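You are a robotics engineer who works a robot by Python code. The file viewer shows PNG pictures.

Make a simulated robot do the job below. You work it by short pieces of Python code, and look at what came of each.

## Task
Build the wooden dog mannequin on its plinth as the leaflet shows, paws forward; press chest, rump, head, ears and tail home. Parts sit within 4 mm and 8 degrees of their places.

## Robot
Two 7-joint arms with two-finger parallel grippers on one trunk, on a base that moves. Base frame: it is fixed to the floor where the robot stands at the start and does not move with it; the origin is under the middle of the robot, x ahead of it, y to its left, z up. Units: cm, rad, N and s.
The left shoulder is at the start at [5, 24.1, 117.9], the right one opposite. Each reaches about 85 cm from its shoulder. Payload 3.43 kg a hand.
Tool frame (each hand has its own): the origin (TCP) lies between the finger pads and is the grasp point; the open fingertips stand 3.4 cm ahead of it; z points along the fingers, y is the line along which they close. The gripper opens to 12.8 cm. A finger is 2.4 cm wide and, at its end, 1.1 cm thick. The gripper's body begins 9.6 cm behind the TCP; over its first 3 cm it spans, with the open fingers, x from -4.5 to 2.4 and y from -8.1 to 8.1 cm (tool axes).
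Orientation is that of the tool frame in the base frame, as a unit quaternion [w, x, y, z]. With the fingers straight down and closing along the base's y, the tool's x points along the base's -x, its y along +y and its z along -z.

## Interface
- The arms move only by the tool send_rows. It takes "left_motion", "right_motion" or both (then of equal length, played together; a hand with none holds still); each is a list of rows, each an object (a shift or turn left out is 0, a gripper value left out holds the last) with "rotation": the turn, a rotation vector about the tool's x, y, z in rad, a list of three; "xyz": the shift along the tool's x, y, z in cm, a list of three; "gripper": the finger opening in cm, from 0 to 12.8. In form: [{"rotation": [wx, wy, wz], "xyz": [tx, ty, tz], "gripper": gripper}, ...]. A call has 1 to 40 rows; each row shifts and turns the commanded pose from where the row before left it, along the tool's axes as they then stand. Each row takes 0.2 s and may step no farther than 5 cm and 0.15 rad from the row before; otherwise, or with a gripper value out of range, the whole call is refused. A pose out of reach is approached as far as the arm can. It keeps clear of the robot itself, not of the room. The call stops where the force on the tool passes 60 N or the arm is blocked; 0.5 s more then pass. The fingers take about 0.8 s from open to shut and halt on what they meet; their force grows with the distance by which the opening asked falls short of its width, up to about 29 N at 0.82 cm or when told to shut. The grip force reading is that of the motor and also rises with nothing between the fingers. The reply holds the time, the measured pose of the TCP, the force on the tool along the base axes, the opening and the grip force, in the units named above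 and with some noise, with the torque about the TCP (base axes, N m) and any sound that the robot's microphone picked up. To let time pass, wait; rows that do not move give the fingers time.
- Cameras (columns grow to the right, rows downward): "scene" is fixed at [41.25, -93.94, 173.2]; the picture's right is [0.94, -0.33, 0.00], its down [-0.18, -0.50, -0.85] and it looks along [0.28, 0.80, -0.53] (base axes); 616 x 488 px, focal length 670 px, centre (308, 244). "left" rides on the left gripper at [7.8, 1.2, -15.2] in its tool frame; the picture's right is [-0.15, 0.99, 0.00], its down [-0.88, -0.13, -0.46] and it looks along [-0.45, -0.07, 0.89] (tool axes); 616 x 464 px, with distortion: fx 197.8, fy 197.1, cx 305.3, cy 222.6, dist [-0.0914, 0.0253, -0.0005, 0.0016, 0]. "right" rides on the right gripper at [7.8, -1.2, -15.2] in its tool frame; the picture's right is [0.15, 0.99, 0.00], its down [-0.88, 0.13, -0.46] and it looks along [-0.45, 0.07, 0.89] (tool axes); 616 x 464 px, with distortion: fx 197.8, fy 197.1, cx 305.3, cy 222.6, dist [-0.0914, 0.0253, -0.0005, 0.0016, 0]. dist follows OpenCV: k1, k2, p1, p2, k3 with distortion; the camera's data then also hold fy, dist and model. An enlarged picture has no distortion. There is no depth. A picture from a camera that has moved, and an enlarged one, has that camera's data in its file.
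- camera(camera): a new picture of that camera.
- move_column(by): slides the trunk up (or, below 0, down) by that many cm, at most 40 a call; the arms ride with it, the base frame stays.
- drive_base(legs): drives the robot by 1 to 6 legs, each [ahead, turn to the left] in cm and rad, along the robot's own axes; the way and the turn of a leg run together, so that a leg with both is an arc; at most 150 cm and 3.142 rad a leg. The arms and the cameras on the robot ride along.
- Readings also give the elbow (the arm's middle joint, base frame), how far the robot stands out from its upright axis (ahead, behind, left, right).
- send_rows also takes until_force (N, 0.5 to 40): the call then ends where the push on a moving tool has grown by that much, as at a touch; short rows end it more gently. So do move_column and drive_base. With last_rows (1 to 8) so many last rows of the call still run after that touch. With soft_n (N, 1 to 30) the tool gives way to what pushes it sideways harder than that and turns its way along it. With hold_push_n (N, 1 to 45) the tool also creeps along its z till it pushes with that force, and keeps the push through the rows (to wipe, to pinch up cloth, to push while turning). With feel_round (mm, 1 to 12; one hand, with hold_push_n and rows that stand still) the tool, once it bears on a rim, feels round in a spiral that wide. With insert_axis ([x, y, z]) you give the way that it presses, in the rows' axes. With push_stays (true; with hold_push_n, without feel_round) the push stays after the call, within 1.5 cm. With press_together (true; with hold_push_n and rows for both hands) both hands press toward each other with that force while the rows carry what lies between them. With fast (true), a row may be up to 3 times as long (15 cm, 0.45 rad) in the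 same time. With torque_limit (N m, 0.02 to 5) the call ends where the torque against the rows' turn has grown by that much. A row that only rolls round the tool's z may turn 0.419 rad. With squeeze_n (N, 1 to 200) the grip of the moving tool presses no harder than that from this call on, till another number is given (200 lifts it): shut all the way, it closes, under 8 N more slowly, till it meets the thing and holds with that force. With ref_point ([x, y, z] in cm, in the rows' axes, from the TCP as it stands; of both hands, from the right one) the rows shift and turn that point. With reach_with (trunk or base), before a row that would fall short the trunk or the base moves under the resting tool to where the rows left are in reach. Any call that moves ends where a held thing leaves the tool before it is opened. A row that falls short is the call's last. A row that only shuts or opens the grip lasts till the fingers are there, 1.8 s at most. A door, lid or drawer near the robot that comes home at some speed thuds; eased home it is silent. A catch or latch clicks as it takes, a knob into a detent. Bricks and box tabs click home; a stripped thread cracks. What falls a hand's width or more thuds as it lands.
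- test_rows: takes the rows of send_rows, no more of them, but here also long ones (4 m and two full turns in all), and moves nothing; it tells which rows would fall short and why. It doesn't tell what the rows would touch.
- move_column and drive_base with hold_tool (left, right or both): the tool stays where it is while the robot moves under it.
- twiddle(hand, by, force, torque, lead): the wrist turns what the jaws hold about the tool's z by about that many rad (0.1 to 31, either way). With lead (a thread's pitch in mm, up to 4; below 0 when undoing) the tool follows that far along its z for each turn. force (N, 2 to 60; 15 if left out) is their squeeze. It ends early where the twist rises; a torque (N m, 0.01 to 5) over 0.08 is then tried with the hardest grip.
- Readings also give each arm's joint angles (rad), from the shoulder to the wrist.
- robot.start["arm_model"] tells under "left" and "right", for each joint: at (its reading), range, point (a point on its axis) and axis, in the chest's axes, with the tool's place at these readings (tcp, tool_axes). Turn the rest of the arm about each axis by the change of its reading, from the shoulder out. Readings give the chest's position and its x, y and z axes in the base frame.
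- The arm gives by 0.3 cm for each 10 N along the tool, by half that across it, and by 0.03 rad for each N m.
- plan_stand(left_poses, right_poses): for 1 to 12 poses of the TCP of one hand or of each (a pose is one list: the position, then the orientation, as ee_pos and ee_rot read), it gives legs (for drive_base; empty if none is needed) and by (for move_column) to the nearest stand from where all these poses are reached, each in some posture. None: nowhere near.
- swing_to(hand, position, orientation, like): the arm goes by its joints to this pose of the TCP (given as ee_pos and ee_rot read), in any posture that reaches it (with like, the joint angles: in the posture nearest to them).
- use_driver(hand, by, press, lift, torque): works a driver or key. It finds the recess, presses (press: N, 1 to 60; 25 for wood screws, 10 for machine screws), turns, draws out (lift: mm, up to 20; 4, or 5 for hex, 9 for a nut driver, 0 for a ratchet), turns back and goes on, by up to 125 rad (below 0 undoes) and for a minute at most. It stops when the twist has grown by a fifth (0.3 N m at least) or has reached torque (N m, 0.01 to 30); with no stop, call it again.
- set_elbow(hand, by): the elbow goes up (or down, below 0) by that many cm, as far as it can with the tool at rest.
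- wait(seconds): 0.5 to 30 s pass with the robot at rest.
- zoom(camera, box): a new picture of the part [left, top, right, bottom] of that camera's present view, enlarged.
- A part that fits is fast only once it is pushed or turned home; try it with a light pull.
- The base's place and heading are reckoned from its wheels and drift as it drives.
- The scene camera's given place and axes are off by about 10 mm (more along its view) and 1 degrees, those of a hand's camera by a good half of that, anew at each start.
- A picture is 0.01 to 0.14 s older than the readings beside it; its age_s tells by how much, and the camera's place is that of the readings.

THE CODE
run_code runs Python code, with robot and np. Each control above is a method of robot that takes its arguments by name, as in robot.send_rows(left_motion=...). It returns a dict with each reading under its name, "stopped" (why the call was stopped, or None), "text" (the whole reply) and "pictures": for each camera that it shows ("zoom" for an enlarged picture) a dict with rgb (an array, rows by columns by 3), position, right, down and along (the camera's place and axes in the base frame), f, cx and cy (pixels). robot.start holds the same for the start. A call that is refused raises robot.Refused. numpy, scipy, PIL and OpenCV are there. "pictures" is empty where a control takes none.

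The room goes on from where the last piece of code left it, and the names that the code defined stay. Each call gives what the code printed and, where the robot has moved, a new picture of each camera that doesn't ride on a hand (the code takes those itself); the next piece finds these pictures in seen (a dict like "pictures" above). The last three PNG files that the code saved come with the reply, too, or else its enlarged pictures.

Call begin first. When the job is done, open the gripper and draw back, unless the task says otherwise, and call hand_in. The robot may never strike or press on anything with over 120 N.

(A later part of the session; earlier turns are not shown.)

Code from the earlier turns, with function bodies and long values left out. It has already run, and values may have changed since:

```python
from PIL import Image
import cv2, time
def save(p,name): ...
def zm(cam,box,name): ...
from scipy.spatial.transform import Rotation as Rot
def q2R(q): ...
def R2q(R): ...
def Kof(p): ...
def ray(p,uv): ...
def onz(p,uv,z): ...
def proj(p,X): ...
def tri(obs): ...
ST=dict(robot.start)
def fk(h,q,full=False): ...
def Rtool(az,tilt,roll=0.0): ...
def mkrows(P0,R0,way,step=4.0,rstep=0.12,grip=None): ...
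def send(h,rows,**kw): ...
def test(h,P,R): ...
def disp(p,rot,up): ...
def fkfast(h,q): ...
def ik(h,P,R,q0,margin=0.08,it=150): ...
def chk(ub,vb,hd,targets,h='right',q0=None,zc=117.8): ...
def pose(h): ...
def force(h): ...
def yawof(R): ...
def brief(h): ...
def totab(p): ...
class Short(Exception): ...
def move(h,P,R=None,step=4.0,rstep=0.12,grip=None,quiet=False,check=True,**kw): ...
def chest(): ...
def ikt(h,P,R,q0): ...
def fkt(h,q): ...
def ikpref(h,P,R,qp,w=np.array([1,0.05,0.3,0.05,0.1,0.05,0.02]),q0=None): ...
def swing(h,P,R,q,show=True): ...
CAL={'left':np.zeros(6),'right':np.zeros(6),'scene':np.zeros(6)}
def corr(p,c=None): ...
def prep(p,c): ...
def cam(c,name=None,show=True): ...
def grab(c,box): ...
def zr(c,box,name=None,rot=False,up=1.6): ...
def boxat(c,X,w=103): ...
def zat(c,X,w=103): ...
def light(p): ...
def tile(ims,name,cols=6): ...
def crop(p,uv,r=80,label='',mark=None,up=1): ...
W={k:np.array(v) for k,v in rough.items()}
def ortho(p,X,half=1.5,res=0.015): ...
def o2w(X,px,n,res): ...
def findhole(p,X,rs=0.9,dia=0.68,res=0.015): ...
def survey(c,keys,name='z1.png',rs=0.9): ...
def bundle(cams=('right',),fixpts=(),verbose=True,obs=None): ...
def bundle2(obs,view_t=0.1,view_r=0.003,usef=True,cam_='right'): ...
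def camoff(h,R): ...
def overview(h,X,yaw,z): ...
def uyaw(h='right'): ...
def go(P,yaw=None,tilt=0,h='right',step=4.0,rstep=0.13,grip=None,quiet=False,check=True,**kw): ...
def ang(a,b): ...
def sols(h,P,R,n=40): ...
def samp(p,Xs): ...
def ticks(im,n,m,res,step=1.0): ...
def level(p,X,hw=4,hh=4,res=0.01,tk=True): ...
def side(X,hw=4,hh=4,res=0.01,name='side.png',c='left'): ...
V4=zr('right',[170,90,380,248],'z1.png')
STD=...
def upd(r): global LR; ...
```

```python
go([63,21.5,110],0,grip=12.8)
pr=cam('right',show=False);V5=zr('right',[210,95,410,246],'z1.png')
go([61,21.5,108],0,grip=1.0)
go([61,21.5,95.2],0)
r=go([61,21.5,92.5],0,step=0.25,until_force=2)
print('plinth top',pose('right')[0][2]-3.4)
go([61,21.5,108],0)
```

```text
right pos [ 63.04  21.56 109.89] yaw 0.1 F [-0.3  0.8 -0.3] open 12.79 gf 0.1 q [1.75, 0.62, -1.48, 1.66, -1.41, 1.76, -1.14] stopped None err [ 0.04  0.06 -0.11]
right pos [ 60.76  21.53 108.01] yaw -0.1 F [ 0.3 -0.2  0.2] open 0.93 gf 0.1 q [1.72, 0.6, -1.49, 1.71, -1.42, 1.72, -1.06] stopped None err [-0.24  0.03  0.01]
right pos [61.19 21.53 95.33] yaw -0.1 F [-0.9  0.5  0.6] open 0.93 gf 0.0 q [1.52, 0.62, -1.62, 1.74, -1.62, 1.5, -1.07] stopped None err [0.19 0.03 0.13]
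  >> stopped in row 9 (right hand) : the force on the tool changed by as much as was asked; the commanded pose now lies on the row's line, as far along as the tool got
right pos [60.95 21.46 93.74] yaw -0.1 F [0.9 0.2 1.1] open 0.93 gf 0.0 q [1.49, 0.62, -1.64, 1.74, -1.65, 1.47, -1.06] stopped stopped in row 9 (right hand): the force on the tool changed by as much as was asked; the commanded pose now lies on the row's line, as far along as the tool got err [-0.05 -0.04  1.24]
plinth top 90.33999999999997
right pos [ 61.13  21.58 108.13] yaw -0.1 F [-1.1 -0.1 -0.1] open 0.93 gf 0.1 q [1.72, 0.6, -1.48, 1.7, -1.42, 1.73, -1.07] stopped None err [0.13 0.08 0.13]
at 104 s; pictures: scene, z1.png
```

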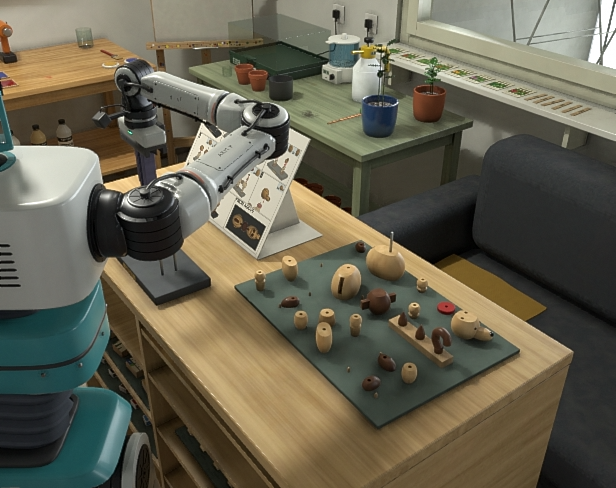

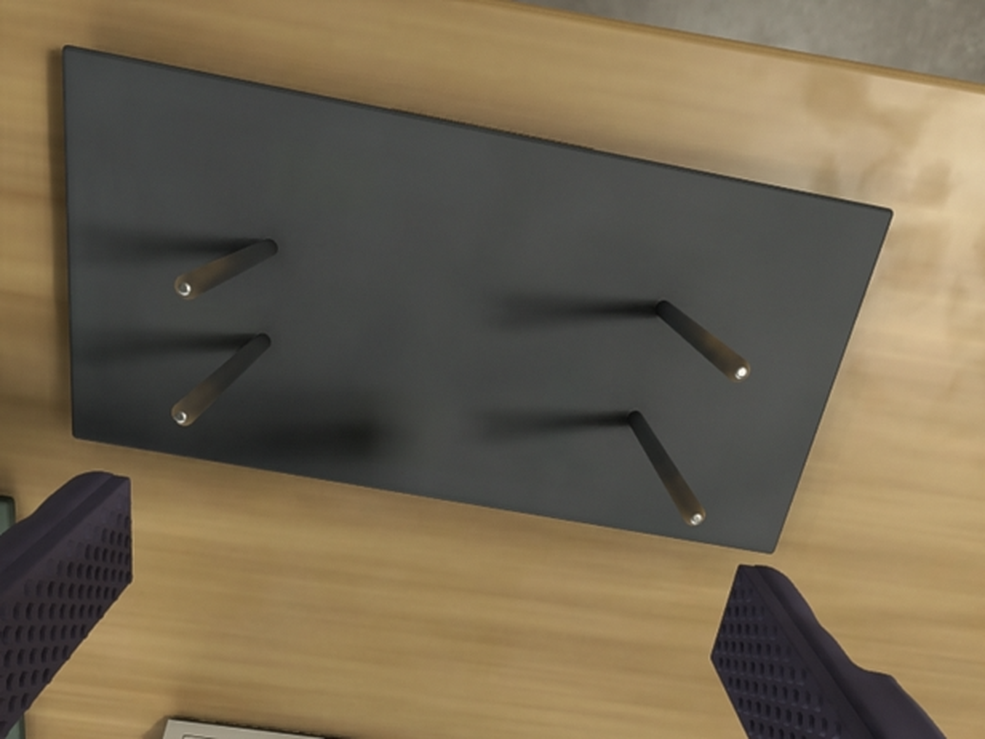

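```python
ZP=90.33;ZT=100.97
for k,u in dict(tFN=(185,288),tFF=(181,416),tRN=(741,372),tRF=(696,518)).items(): W[k]=onz(V5,u,ZT);print(k,W[k])
for k,u in dict(bFN=(270,246),bFF=(264,341),bRN=(662,307),bRF=(634,417),cFN=(65,47),cFF=(74,435),cRN=(891,210),cRF=(774,552)).items(): W[k]=onz(V5,u,ZP);print(k,W[k])
TIPS=['tFN','tFF','tRN','tRF']
print(np.mean([W[k] for k in TIPS],0),ang('tFN','tRN'),ang('tFF','tRF'))
def findtip(p,X,rs=0.45,res=0.01):
    im=ortho(p,X,rs+0.4,res);n=im.shape[0]
    g=im[...,2].astype(np.float32)
    k=cv2.getStructuringElement(cv2.MORPH_ELLIPSE,(27,27)).astype(np.float32);k/=k.sum()
    S=cv2.GaussianBlur(cv2.filter2D(g,-1,k)-cv2.GaussianBlur(g,(0,0),25),(0,0),2)
    yy,xx=np.mgrid[:n,:n];S[np.hypot(xx-n/2,yy-n/2)>rs/res]=-1e3
    y,x=np.unravel_index(S.argmax(),S.shape);w=np.clip(S-0.6*S[y,x],0,None)*(np.hypot(xx-x,yy-y)<20)
    c=np.array([(w*xx).sum(),(w*yy).sum()])/w.sum()
    Xw=o2w(X,c,n,res);return proj(p,Xw),Xw,S[y,x]
go([63,21.5,108],0,grip=12.8)
log=[];cmd=np.zeros(3)
def meas():
    cam('right',show=False);out=[];ims=[]
    for k in('tFN','tRF'):
        p=zat('right',W[k]);b=findtip(p,W[k]);out.append((p,b[0]));ims.append(crop(p,b[0],40,k,b[0],2))
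    # true camera position from the two known tips, with the reported rotation
    A=np.zeros((3,3));B=np.zeros(3)
    for (p,uv),k in zip(out,('tFN','tRF')):
        o,d=ray(p,uv);M=np.eye(3)-np.outer(d,d);A+=M;B+=M@W[k]
    return np.linalg.solve(A,B),p['position'],ims
IM=[]
for d in [(0,0,0),(0.1,0,0),(0.1,0,0),(0,0.1,0),(0,0.1,0),(0,0,-1),(0,0,-1),(-0.2,0,0),(0,-0.2,0),(0,0,2),(0,0,0)]:
    d=np.array(d,float);R=Rtool(0,0)
    send('right',[{'xyz':(R.T@d).tolist()}]);cmd+=d
    t,rp,ims=meas();IM+=ims;log.append(np.r_[cmd,t,rp,pose('right')[0]])
log=np.array(log);print('cmd | vision cam | reported cam | reported tcp');print((log-log[0]).round(2))
tile(IM[:8],'z1.png',8)
```

```text
tFN [ 58.889  14.62  100.97 ]
tFF [ 62.083  14.549 100.97 ]
tRN [ 58.775  28.617 100.97 ]
tRF [ 62.773  28.526 100.97 ]
bFN [58.847 14.612 90.33 ]
bFF [62.088 14.564 90.33 ]
bRN [58.741 28.553 90.33 ]
bRF [62.751 28.486 90.33 ]
cFN [53.961  7.869 90.33 ]
cFF [66.672  7.585 90.33 ]
cRN [54.481 35.49  90.33 ]
cRF [67.251 35.363 90.33 ]
[ 60.63   21.578 100.97 ] (np.float64(-89.53), np.float64(14.0)) (np.float64(-92.83), np.float64(13.99))
right pos [ 62.88  21.55 107.76] yaw 0.3 F [0.1 0.6 0.3] open 12.78 gf 0.2 q [1.71, 0.62, -1.48, 1.67, -1.44, 1.73, -1.14] stopped None err [-0.12  0.05 -0.24]
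cmd | vision cam | reported cam | reported tcp
[[ 0.    0.    0.    0.    0.    0.    0.    0.    0.    0.    0.    0.  ]
 [ 0.1   0.    0.   -0.    0.    0.    0.    0.    0.   -0.01  0.    0.01]
 [ 0.2   0.    0.    0.13 -0.02  0.01  0.09  0.08  0.06  0.27  0.08  0.14]
 [ 0.2   0.1   0.    0.14 -0.02  0.    0.09  0.08  0.05  0.26  0.07  0.14]
 [ 0.2   0.2   0.    0.12  0.11  0.01 -0.02  0.41  0.07  0.18  0.16 -0.02]
 [ 0.2   0.2  -1.    0.12  0.16 -0.95  0.06  0.29 -0.87  0.19  0.23 -0.84]
 [ 0.2   0.2  -2.    0.09  0.14 -1.95  0.09  0.29 -1.94  0.21  0.14 -1.92]
 [ 0.    0.2  -2.   -0.04  0.15 -1.95 -0.14  0.16 -2.04  0.05  0.23 -1.92]
 [ 0.    0.   -2.   -0.27  0.09 -1.76 -0.07  0.02 -1.98 -0.05 -0.08 -1.81]
 [ 0.    0.    0.   -0.09 -0.07 -0.   -0.12  0.12  0.05  0.04 -0.07  0.12]
 [ 0.    0.    0.   -0.06 -0.07  0.02 -0.13  0.13  0.08  0.03 -0.06  0.16]]
at 110 s; pictures: scene, z1.png
```

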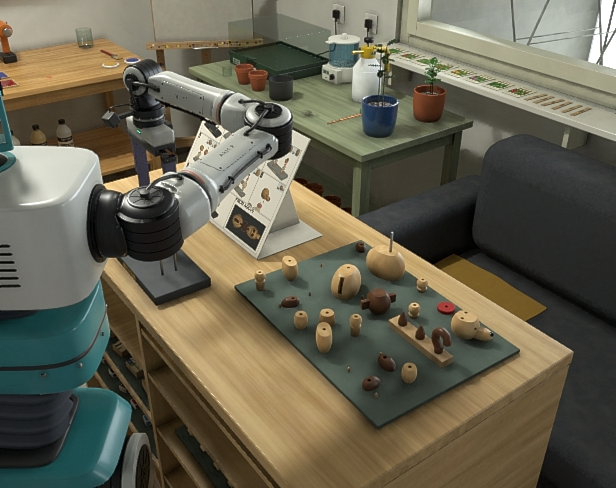

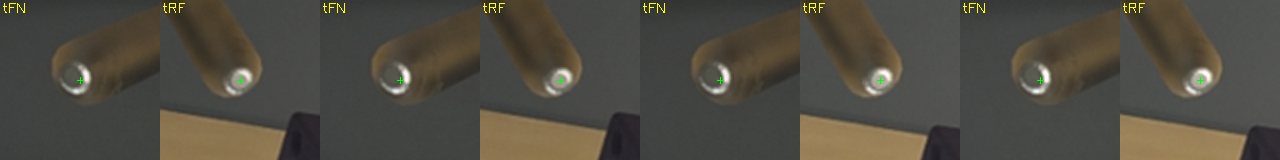

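```python
CMD={h:pose(h) for h in('left','right')}
def fuse(h,P,R,gain=0.2,axis=None):
    Pm,Rm=pose(h);d=Pm-P
    if axis is not None: P=P+axis*(axis@d);d=Pm-P
    if np.linalg.norm(d)>0.6 and np.linalg.norm(force(h))<3: print('  (pose off by',d.round(2),'- resync)');gain=1
    if np.linalg.norm(force(h))>2.5: gain=0
    rv=Rot.from_matrix(R.T@Rm).as_rotvec()
    CMD[h]=(P+gain*d,R@Rot.from_rotvec(gain*rv).as_matrix())
def uyaw(h='right'):
    y=yawof(CMD[h][1]); return y-360 if y>100 else y
def runrows(h,rows,P0,R0,P,R,check=True,gain=0.2,**kw):
    for i in range(0,len(rows),40):
        if check:
            t=robot.test_rows(**{h+'_motion':rows[i:i+40]})['text']
            if 'every row is in reach' not in t:
                if i: CMD[h]=pose(h)
                print(brief(h)); raise Short(t)
        r=send(h,rows[i:i+40],**kw)
        if r['stopped']: break
    if r['stopped']:
        d=P-P0;n=np.linalg.norm(d)
        if n>1e-6 and Rot.from_matrix(R0.T@R).magnitude()<0.02: fuse(h,P0,R0,0,d/n)
        else: CMD[h]=pose(h)
    else: fuse(h,P,R,gain)
    return r
def go(P,yaw=None,tilt=0,h='right',step=4.0,rstep=0.13,grip=None,quiet=False,check=True,R=None,gain=0.2,**kw):
    P0,R0=CMD[h];P=np.array(P,float)
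    if R is None:
        y0=uyaw(h);yaw=y0 if yaw is None else yaw;n=int(abs(yaw-y0)//100)+1
        way=[(P0+(P-P0)*(i+1)/n,Rtool(y0+(yaw-y0)*(i+1)/n,tilt)) for i in range(n)]
    else: way=[(P,R)]
    r=runrows(h,mkrows(P0,R0,way,step,rstep,grip),P0,R0,P,way[-1][1],check,gain,**kw)
    if not quiet or r['stopped']: print(brief(h).replace('; the commanded pose now lies on the row\'s line, as far along as the tool got',''),'err',(pose(h)[0]-P).round(2))
    return r
def rel(d,h='right',**kw):
    kw.setdefault('gain',0)
    return go(CMD[h][0]+np.array(d,float),h=h,R=CMD[h][1],**kw)
def grip(w,h='right',sq=None,n=1,quiet=False):
    kw={} if sq is None else dict(squeeze_n=sq)
    r=send(h,[{'gripper':float(w)}]+[{'xyz':[0,0,0]}]*n,**kw)
    if not quiet: print(brief(h))
    return r
def upd(r):
    for k,v in r.items():
        if k not in('pictures','text'): ST[k]=v
        if k not in STD and not k.startswith('stopped in row'): print('  >>',k,':',v)
    global LR;LR=r
    return r
def segment(im,seed):
    f=cv2.GaussianBlur(im.astype(np.float32),(0,0),1)
    m=((f[...,0]-f[...,1])/(f[...,0]+f[...,1]+10)>0.035).astype(np.uint8)
    m=cv2.morphologyEx(m,cv2.MORPH_OPEN,cv2.getStructuringElement(cv2.MORPH_ELLIPSE,(9,9)))
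    cs,_=cv2.findContours(m,cv2.RETR_EXTERNAL,cv2.CHAIN_APPROX_NONE)
    c=max(cs,key=lambda c:cv2.pointPolygonTest(c,(float(seed[0]),float(seed[1])),True))
    return c
def shape(p,X,half=3,res=0.01,name=None):
    im=ortho(p,X,half,res);n=im.shape[0];c=segment(im,(n/2,n/2))
    M=cv2.moments(c);cx,cy=M['m10']/M['m00'],M['m01']/M['m00']
    th=0.5*np.arctan2(2*M['mu11'],M['mu20']-M['mu02']);a=np.array([np.cos(th),np.sin(th)]);b=np.array([-a[1],a[0]])
    pts=c[:,0]-[cx,cy];L=np.ptp(pts@a)*res;Wd=np.ptp(pts@b)*res
    C=o2w(X,(cx,cy),n,res);az=np.degrees(np.arctan2(-a[0],-a[1]))
    cv2.drawContours(im,[c],-1,(0,255,0),1);cv2.line(im,(int(cx-a[0]*n/2),int(cy-a[1]*n/2)),(int(cx+a[0]*n/2),int(cy+a[1]*n/2)),(0,255,255),1)
    if name: Image.fromarray(im).save(name)
    return C,az,L,Wd,im
def wrap(a): return (a+180)%360-180
def dirv(az): return np.array([np.cos(np.radians(az)),np.sin(np.radians(az)),0])
go([63,4,110],-30,quiet=True);go([72,-5,106],-60,quiet=True)
go(*overview('right',W['pawA'],-120,102)[:1],-120)
cam('right',show=False);p=zat('right',W['pawA']);b=findhole(p,W['pawA']);print(b,W['pawA'])
C,az,L,Wd,im=shape(p,W['pawA']-[0,0,1.05],name='z1.png');print(C,az,L,Wd)
```

```text
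right pos [ 73.19 -16.19 101.96] yaw -120.1 F [-0.7  0.3 -0.2] open 12.78 gf 0.0 q [1.68, 2.02, -1.53, 2.31, -1.51, 1.71, 0.2] stopped None err [ 0.02 -0.03 -0.04]
(array([299.606, 231.747]), array([76.679, -8.816, 90.469]), np.float64(0.6704050534472844), np.float64(0.0032618543743846784)) [76.809 -9.01  90.469]
[76.224 -8.512 89.419] -32.70613542871853 3.8808416662262117 2.396676661639802
at 116 s; pictures: scene, z1.png
```

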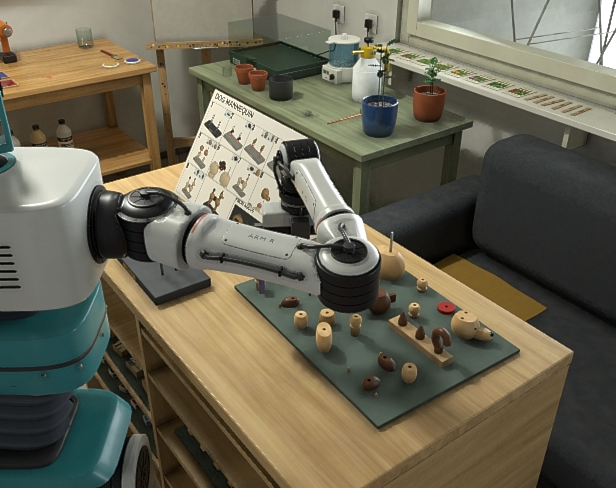

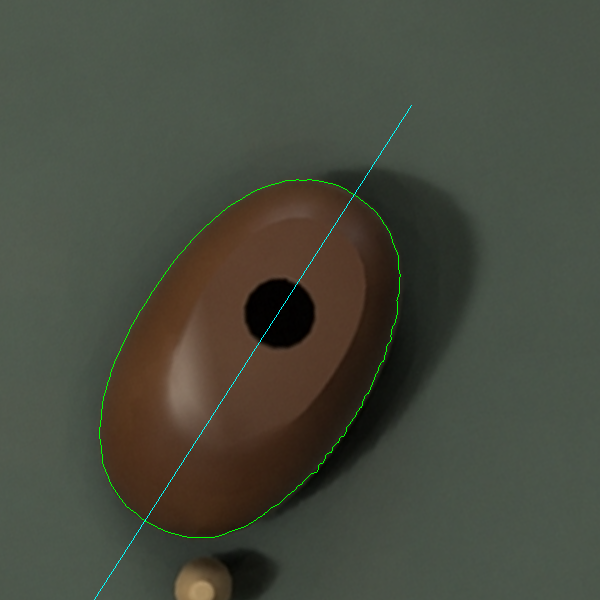

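```python
def hole_here(X,rs=0.6,dia=0.68,name=None,c='right'):
    cam(c,show=False);p=zat(c,X);b=findhole(p,X,rs,dia)
    if name: Image.fromarray(crop(p,proj(p,X),220,'',b[0] if b else None,2)).save(name)
    if b is None: print('no hole found');return None,p
    print('hole',b[1].round(2),'dia %.3f'%b[2],'rel tcp',(b[1]-pose('right')[0]).round(2))
    return b[1],p
toe=147.3;yaw=toe-360
Cc=W['pawA']+0.5*dirv(toe)
go([Cc[0],Cc[1],101],yaw,grip=4.4,quiet=True)
go([Cc[0],Cc[1],96.5],yaw)
Xh,p=hole_here(W['pawA'],name='z1.png')
print(CMD['right'][0],pose('right')[0])
```

```text
right pos [76.33 -8.71 96.39] yaw 147.8 F [-0.3 -0.1  0. ] open 4.37 gf 0.1 q [1.51, 1.72, -1.6, 2.15, -1.61, 1.49, 1.95] stopped None err [-0.06  0.03 -0.11]
hole [76.91 -8.98 90.47] dia 0.679 rel tcp [ 0.58 -0.27 -5.92]
[76.376 -8.734 96.478] [76.331 -8.711 96.39 ]
at 120 s; pictures: scene, z1.png
```

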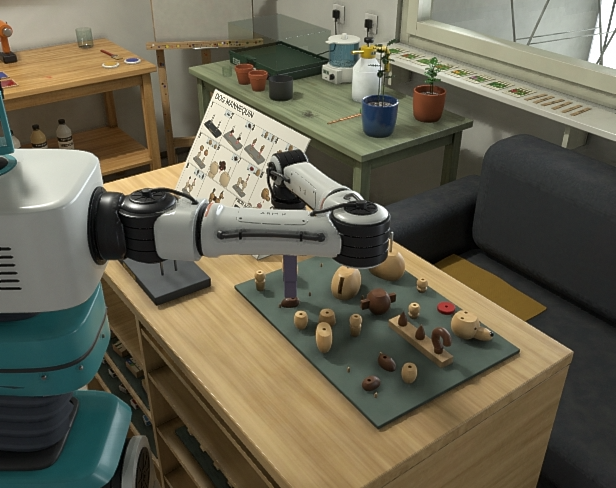

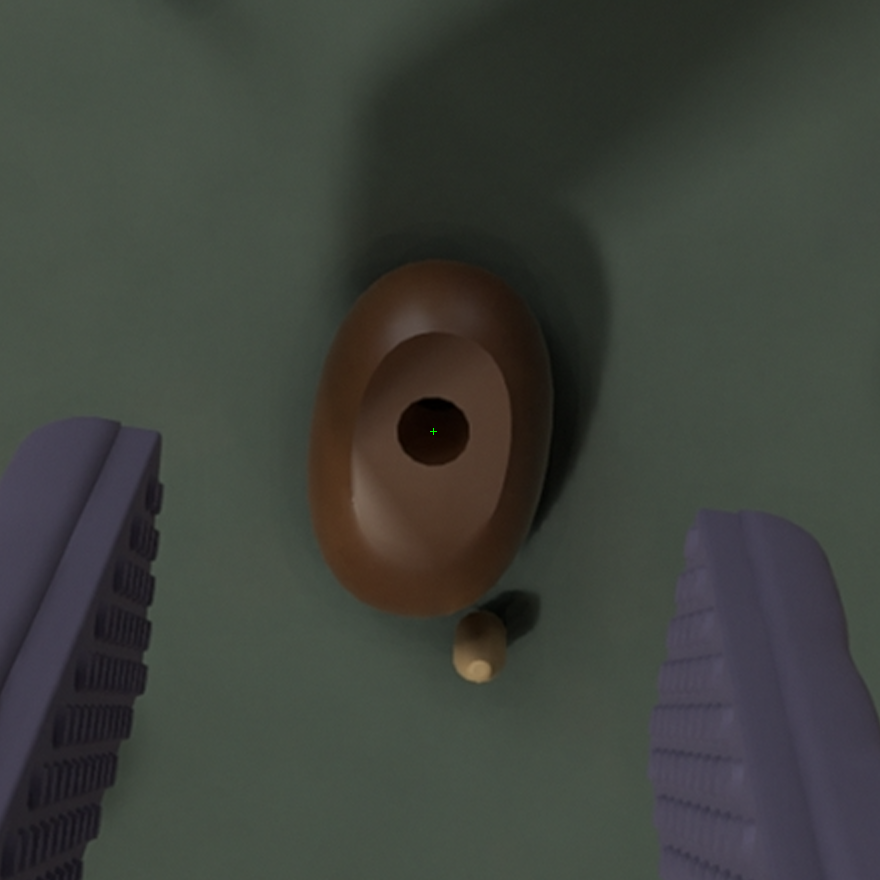

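```python
def toolview(p,zt,half=3.5,res=0.007,h='right'):
    """patch on the plane tool z = zt; picture right = tool +y, picture up = tool +x"""
    P,R=pose(h);n=int(round(2*half/res));a=(np.arange(n)-(n-1)/2)*res
    Xs=P+R[:,2]*zt+a[None,:,None]*R[:,1]-a[:,None,None]*R[:,0]
    return ticks(samp(p,Xs),n,n,res)
P,R=pose('right');p=zat('right',P+R[:,2]*3.4,110)
Image.fromarray(toolview(p,3.4)).save('z1.png')
```

```text
at 120 s; pictures: z1.png
```

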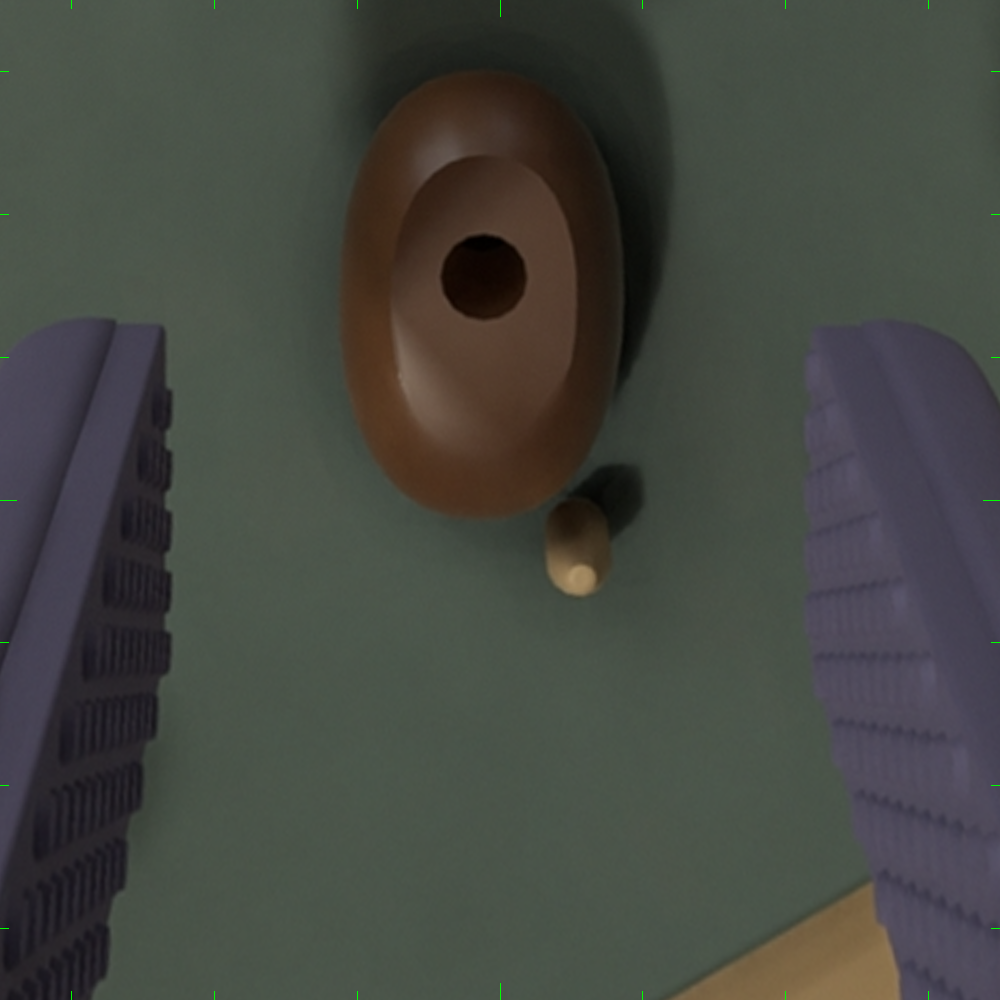

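```python
CAL['right'][:3]+=0.075*np.array([0.989,0.13,0.066])
Xh,p=hole_here(W['pawA'])
d=(Xh+0.5*dirv(toe)-pose('right')[0]);d[2]=0;print(d)
rel(d+[0,0,-3.3],step=2,until_force=4)
rel([0,0,-1.8],step=0.2,until_force=2)
print('mat',pose('right')[0][2]-3.4)
Xh,p=hole_here(W['pawA'],name='z1.png')
```

```text
hole [76.88 -9.05 90.47] dia 0.679 rel tcp [ 0.54 -0.33 -5.92]
[ 0.123 -0.065  0.   ]
right pos [76.5  -8.77 92.93] yaw 147.8 F [ 0.7 -1.1  0.7] open 4.37 gf 0.1 q [1.44, 1.7, -1.66, 2.13, -1.66, 1.39, 1.95] stopped None err [ 0.    0.03 -0.25]
right pos [76.41 -8.79 92.2 ] yaw 147.8 F [ 0.3 -0.5  0.6] open 4.37 gf 0.0 q [1.43, 1.7, -1.66, 2.12, -1.68, 1.36, 1.95] stopped stopped in row 6 (right hand): the force on the tool changed by as much as was asked err [-0.09  0.01  0.82]
mat 88.79999999999998
hole [76.82 -8.92 90.47] dia 0.682 rel tcp [ 0.41 -0.13 -1.73]
at 123 s; pictures: scene, z1.png
```

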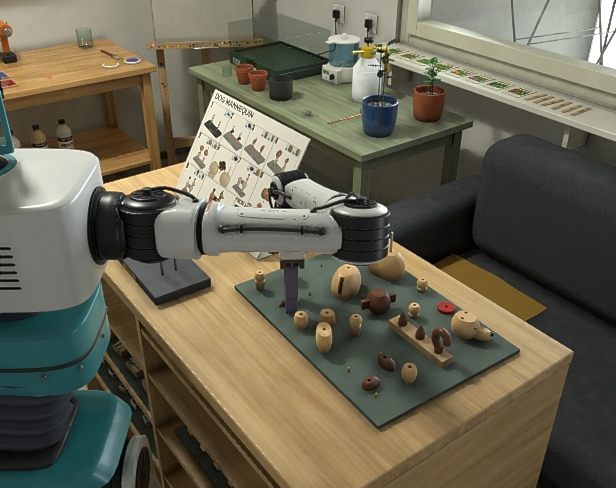

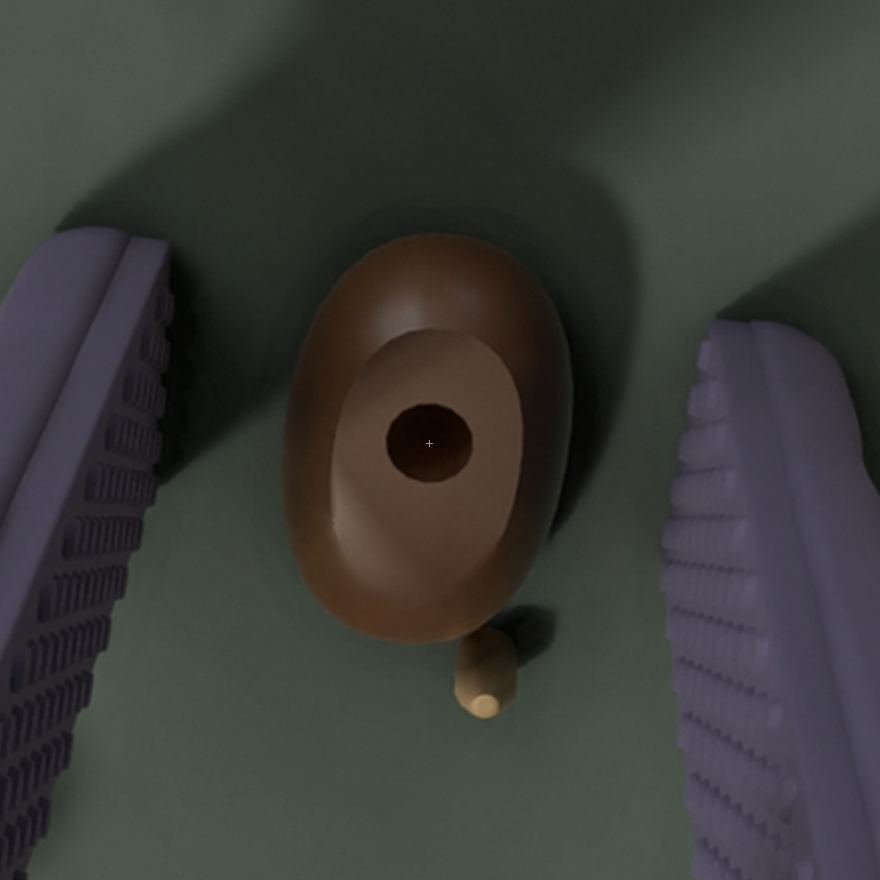

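```python
ZM=88.8
rel([0.03,0.05,0.2],quiet=True)
grip(0,sq=12,n=2)
HT=90.47-CMD['right'][0][2];print('top above tcp',HT)
rel([0,0,1.6],step=0.4,until_force=10)
rel([0,0,4])
P,R=pose('right');Xh,p=hole_here(P+[0,0,HT]-0.45*dirv(toe))
Image.fromarray(toolview(p,-HT)).save('z1.png')
```

```text
right pos [76.61 -8.7  92.55] yaw 147.1 F [-0.2 -0.4  0.3] open 2.26 gf 10.7 q [1.43, 1.7, -1.66, 2.12, -1.67, 1.37, 1.96] stopped None
top above tcp -1.9299999999999926
right pos [76.54 -8.67 94.05] yaw 147.1 F [-0.3 -0.6  0.1] open 2.26 gf 10.7 q [1.45, 1.71, -1.62, 2.13, -1.64, 1.42, 1.96] stopped None err [0.01 0.07 0.05]
right pos [76.56 -8.66 98.09] yaw 147.1 F [-0.2 -0.2  0. ] open 2.26 gf 11.0 q [1.49, 1.72, -1.53, 2.14, -1.58, 1.52, 1.95] stopped None err [0.03 0.09 0.09]
hole [76.92 -8.95 96.16] dia 0.676 rel tcp [ 0.36 -0.29 -1.93]
at 128 s; pictures: scene, z1.png
```

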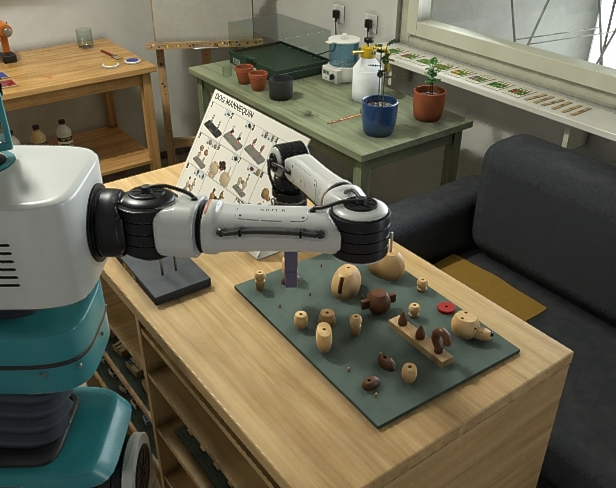

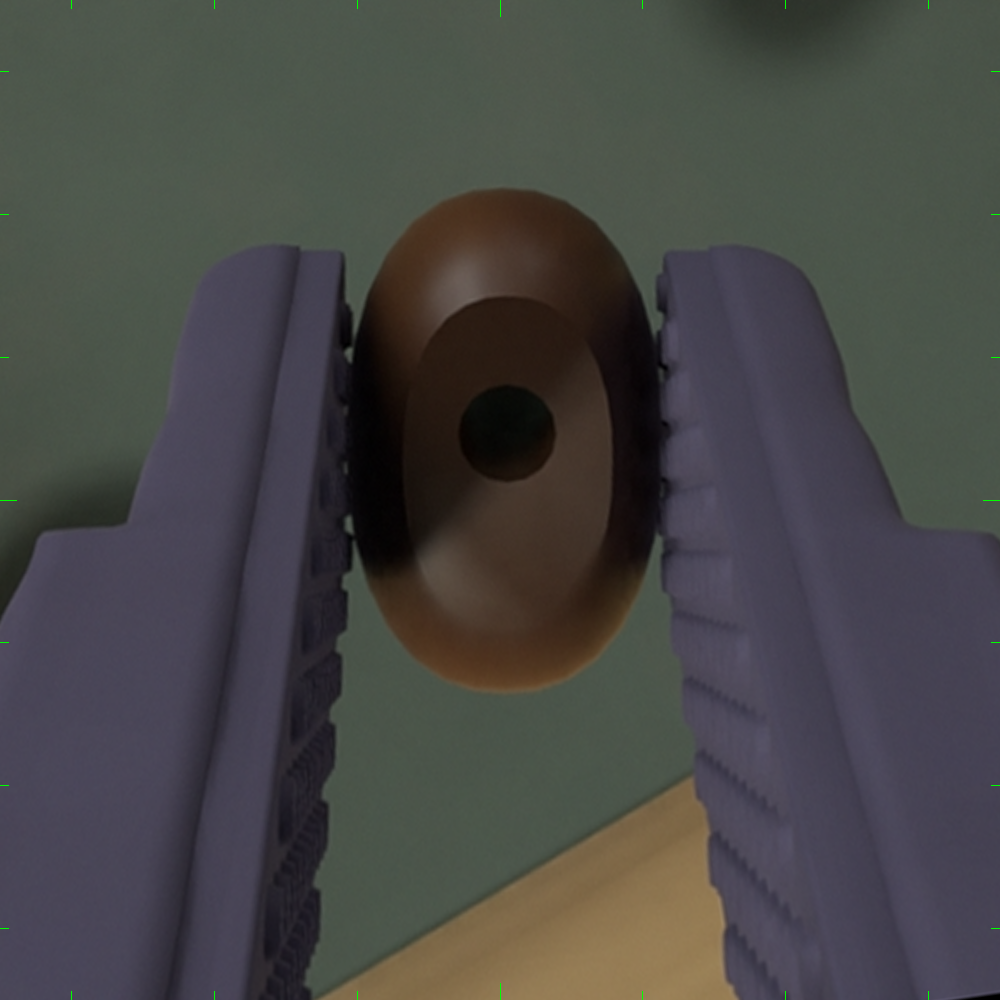

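```python
def findtip(p,X,rs=0.45,res=0.01):
    im=ortho(p,X,rs+0.4,res);n=im.shape[0]
    g=im[...,2].astype(np.float32)
    bg=np.median(g);g=np.clip(g-cv2.medianBlur(im[...,2],41).astype(np.float32),0,45)
    yy,xx=np.mgrid[-25:26,-25:26];rr=np.hypot(xx,yy)
    k1=np.exp(-((rr-11.5)/2.5)**2)+0.3*(rr<10);k2=(rr>16.5)&(rr<22)
    S=cv2.filter2D(g,-1,(k1/k1.sum()-1.3*k2/k2.sum()).astype(np.float32));S=cv2.GaussianBlur(S,(0,0),1)
    yy,xx=np.mgrid[:n,:n];S[np.hypot(xx-n/2,yy-n/2)>rs/res]=-1e3
    y,x=np.unravel_index(S.argmax(),S.shape)
    Xw=o2w(X,(x,y),n,res);return proj(p,Xw),Xw,S[y,x]
HELD={}
def sethold(Xh,hgt):
    P,R=pose('right');HELD['top']=R.T@(Xh-P);HELD['h']=hgt;print('held top (tool)',HELD['top'].round(2))
def topw(reported=True):
    P,R=pose('right') if reported else CMD['right'];return P+R@HELD['top']
def hover(k,yaw,gap=4.0,**kw):
    R=Rtool(yaw,0);P=W[k]+[0,0,gap+HELD['h']]-R@HELD['top'];return go(P,yaw,**kw)
def aim(k,name='z1.png',dia=0.68,rs=0.45):
    cam('right',show=False);T=topw();p=zat('right',(T+W[k])/2,90)
    b=findhole(p,T,0.4,dia);t=findtip(p,W[k],rs)
    if b is None: print('held hole not found; using stored');b=(proj(p,T),T,0)
    d=t[1]-b[1];d[2]=0
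    print('tip',t[1].round(2),'score %.1f'%t[2],'vs stored',(t[1]-W[k]).round(2),'| hole shift',(b[1]-T).round(2),'dia %.3f'%b[2],'| need',d.round(2))
    if name: tile([crop(p,(b[0]+t[0])/2,200,k,[b[0],t[0]],2),crop(p,t[0],50,'tip',t[0],6)],name)
    return d
def toplinth(yaw,z=109):
    P=CMD['right'][0];y0=uyaw()
    go([P[0],P[1],106],quiet=True)
    go([72,-5,106.5],y0+(yaw-y0)*0.6,quiet=True)
    go([64,5,z],yaw,quiet=True)
def tomat(X,yaw,z=104,g=None):
    P=CMD['right'][0];y0=uyaw()
    go([64,4,max(P[2],108)],y0+(yaw-y0)*0.3,quiet=True,grip=g)
    go([72,-5,106],y0+(yaw-y0)*0.6,quiet=True)
    go([X[0],X[1],z],yaw,quiet=True)
sethold(Xh,1.67)
DOG=-91.2
toplinth(DOG)
hover('tRF',DOG,4.0)
go([43,38,96],h='left',R=Rtool(-38,88,180))
d=aim('tRF')
side(W['tRF']+[0,0,2],4,4,0.01,'z2.png');
```

```text
held top (tool) [0.47 0.05 1.93]
right pos [ 62.6   28.01 108.72] yaw -91.1 F [-0.9 -0.5 -0.3] open 2.26 gf 10.8 q [1.69, 0.42, -1.44, 1.37, -1.5, 1.77, 0.37] stopped None err [-0.11 -0.05  0.15]
left pos [42.98 38.02 96.07] yaw 142.1 F [0.1 0.2 0.1] open 12.8 gf 0.1 q [0.65, 0.65, -0.82, 1.2, -0.66, 1.28, -1.74] stopped None err [-0.02  0.02  0.07]
tip [ 62.71  28.65 100.97] score 19.9 vs stored [-0.06  0.12  0.  ] | hole shift [ 0.01 -0.    0.  ] dia 0.684 | need [0.09 0.08 0.  ]
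at 136 s; pictures: scene, z1.png, z2.png
```

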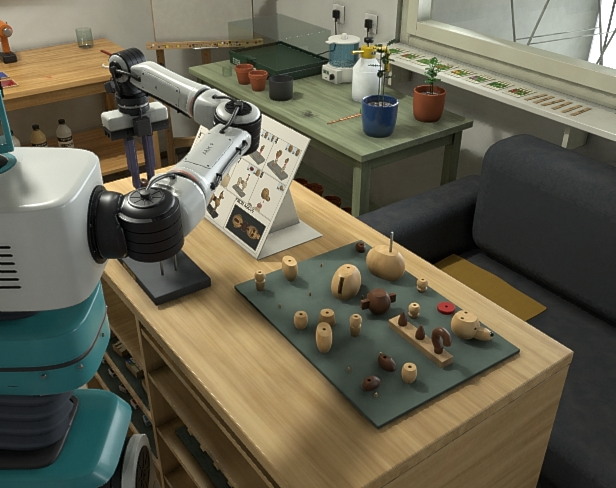

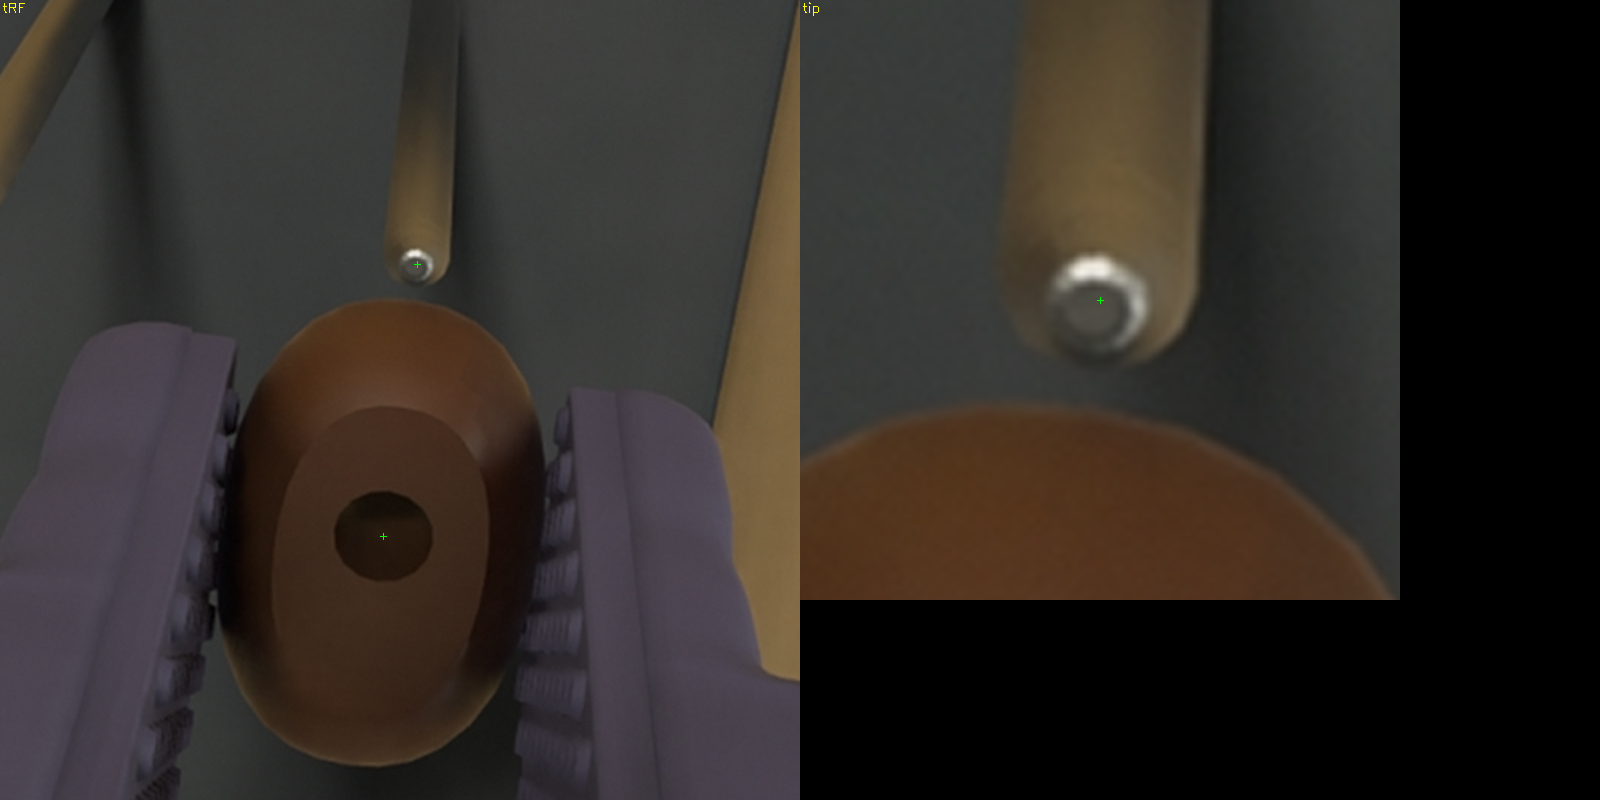

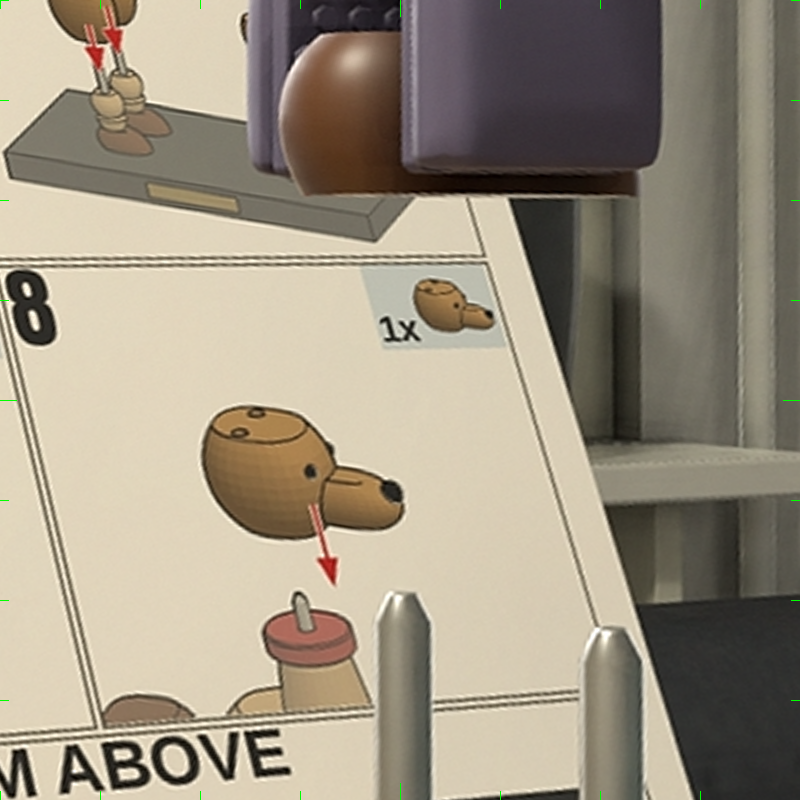

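```python
def bottomz(): return topw(False)[2]-HELD['h']
def down_to(zb,step=0.4,f=3,**kw):
    return rel([0,0,zb-bottomz()],step=step,until_force=f,**kw)
rel([0.07,0.05,ZT+0.5-bottomz()],step=1.5)
r=down_to(ZT-2.2,0.25,3)
print('bottom',bottomz(),LR['right_moment'])
cam('right',show=False);p=zat('right',topw(),90);save(disp(p,False,1.5),'z1.png')
side(W['tRF']+[0,0,-1],4,4,0.01,'z2.png');
```

```text
right pos [ 62.83  28.   105.13] yaw -91.2 F [-0.2  0.9  0.9] open 2.26 gf 10.8 q [1.64, 0.43, -1.47, 1.4, -1.54, 1.71, 0.37] stopped None err [ 0.07 -0.1   0.06]
right pos [ 62.68  28.19 102.28] yaw -91.2 F [-0.6  0.4  1.1] open 2.26 gf 10.5 q [1.59, 0.44, -1.48, 1.41, -1.57, 1.66, 0.37] stopped None err [-0.08  0.09 -0.09]
bottom 98.77 [0.0, 0.03, -0.01]
at 139 s; pictures: scene, z1.png, z2.png
```

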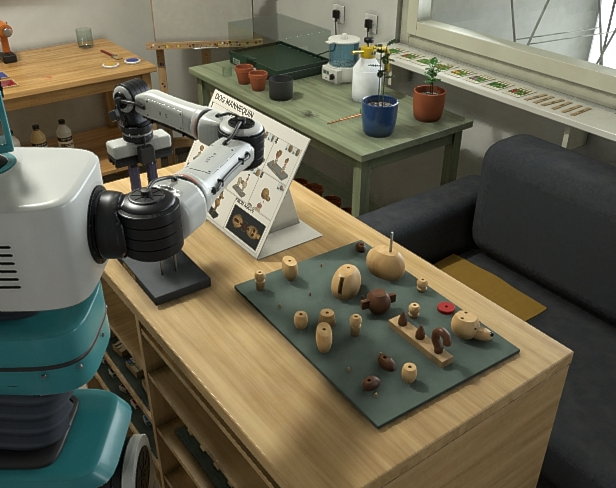

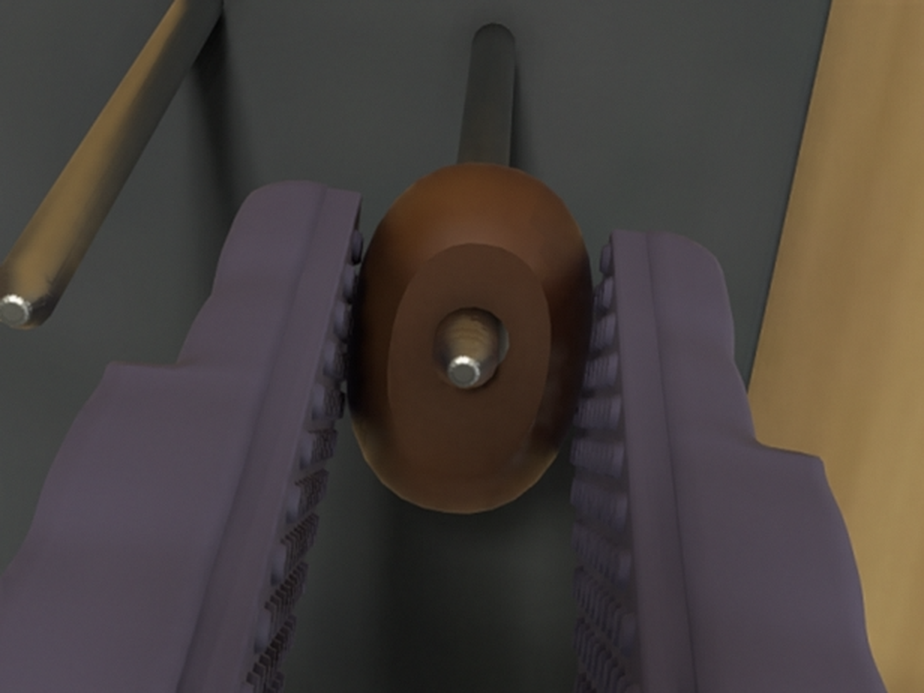

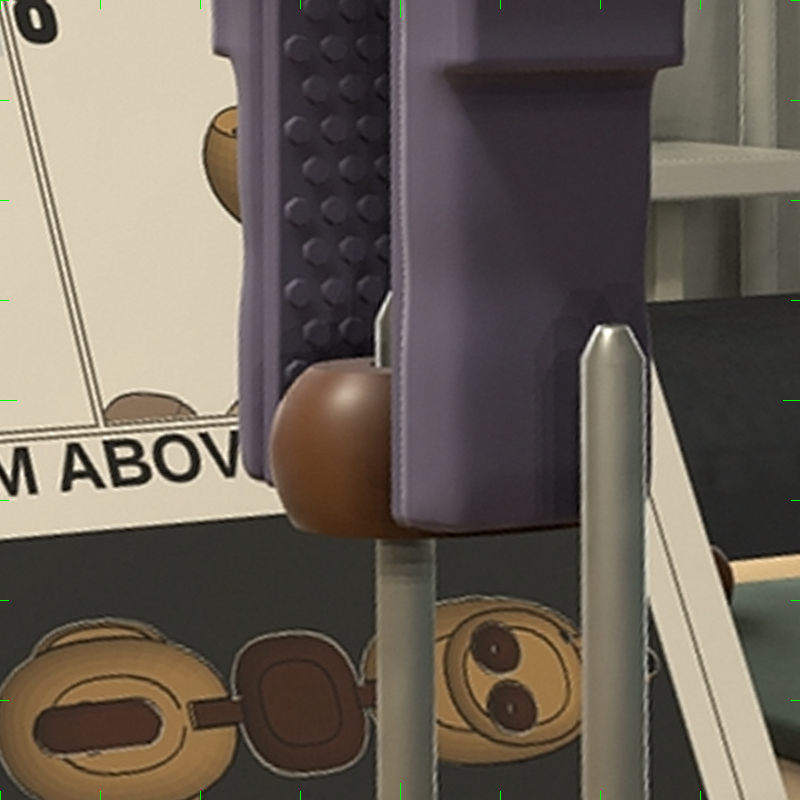

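```python
r=down_to(ZP+0.6,0.5,7)
r=down_to(ZP-0.2,0.15,3)
print('bottom',bottomz())
grip(3.0)
rel([0,0,4],step=1,until_force=5)
rel([0,0,10],step=2.5)
cam('right',show=False);X=W['bRF']+[0,-0.5,0.6];p=zat('right',X)
C,az,L,Wd,im=shape(p,X,name='z1.png');print(C,az,L,Wd)
side([60.6,26,94],8,6,0.016,'z2.png');
```

```text
right pos [62.72 28.18 94.58] yaw -91.2 F [-1.5  1.5  0.4] open 2.26 gf 11.0 q [1.46, 0.44, -1.54, 1.41, -1.66, 1.53, 0.37] stopped None err [-0.04  0.07  0.05]
right pos [62.84 28.08 94.16] yaw -91.1 F [-3.2  1.9 -0.2] open 2.26 gf 10.9 q [1.46, 0.44, -1.55, 1.41, -1.67, 1.52, 0.37] stopped stopped in row 6 (right hand): the force on the tool changed by as much as was asked err [ 0.08 -0.02  0.43]
bottom 90.5620136574301
right pos [62.92 28.1  94.13] yaw -91.1 F [-0.1  0.4  0.6] open 3.03 gf 0.0 q [1.46, 0.44, -1.55, 1.4, -1.67, 1.53, 0.37] stopped None
right pos [62.88 28.21 98.1 ] yaw -91.1 F [ 0.7 -0.1  0.1] open 3.03 gf 0.1 q [1.52, 0.44, -1.52, 1.42, -1.62, 1.6, 0.37] stopped None err [ 0.12  0.11 -0.06]
right pos [ 62.89  28.07 108.33] yaw -91.1 F [ 0.9 -0.3  0.6] open 3.03 gf 0.1 q [1.68, 0.42, -1.43, 1.37, -1.52, 1.77, 0.36] stopped None err [ 0.13 -0.03  0.17]
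[62.759 27.812 90.93 ] -89.97448581201067 4.940208804292742 2.4101288999567516
at 150 s; pictures: scene, z1.png, z2.png
```

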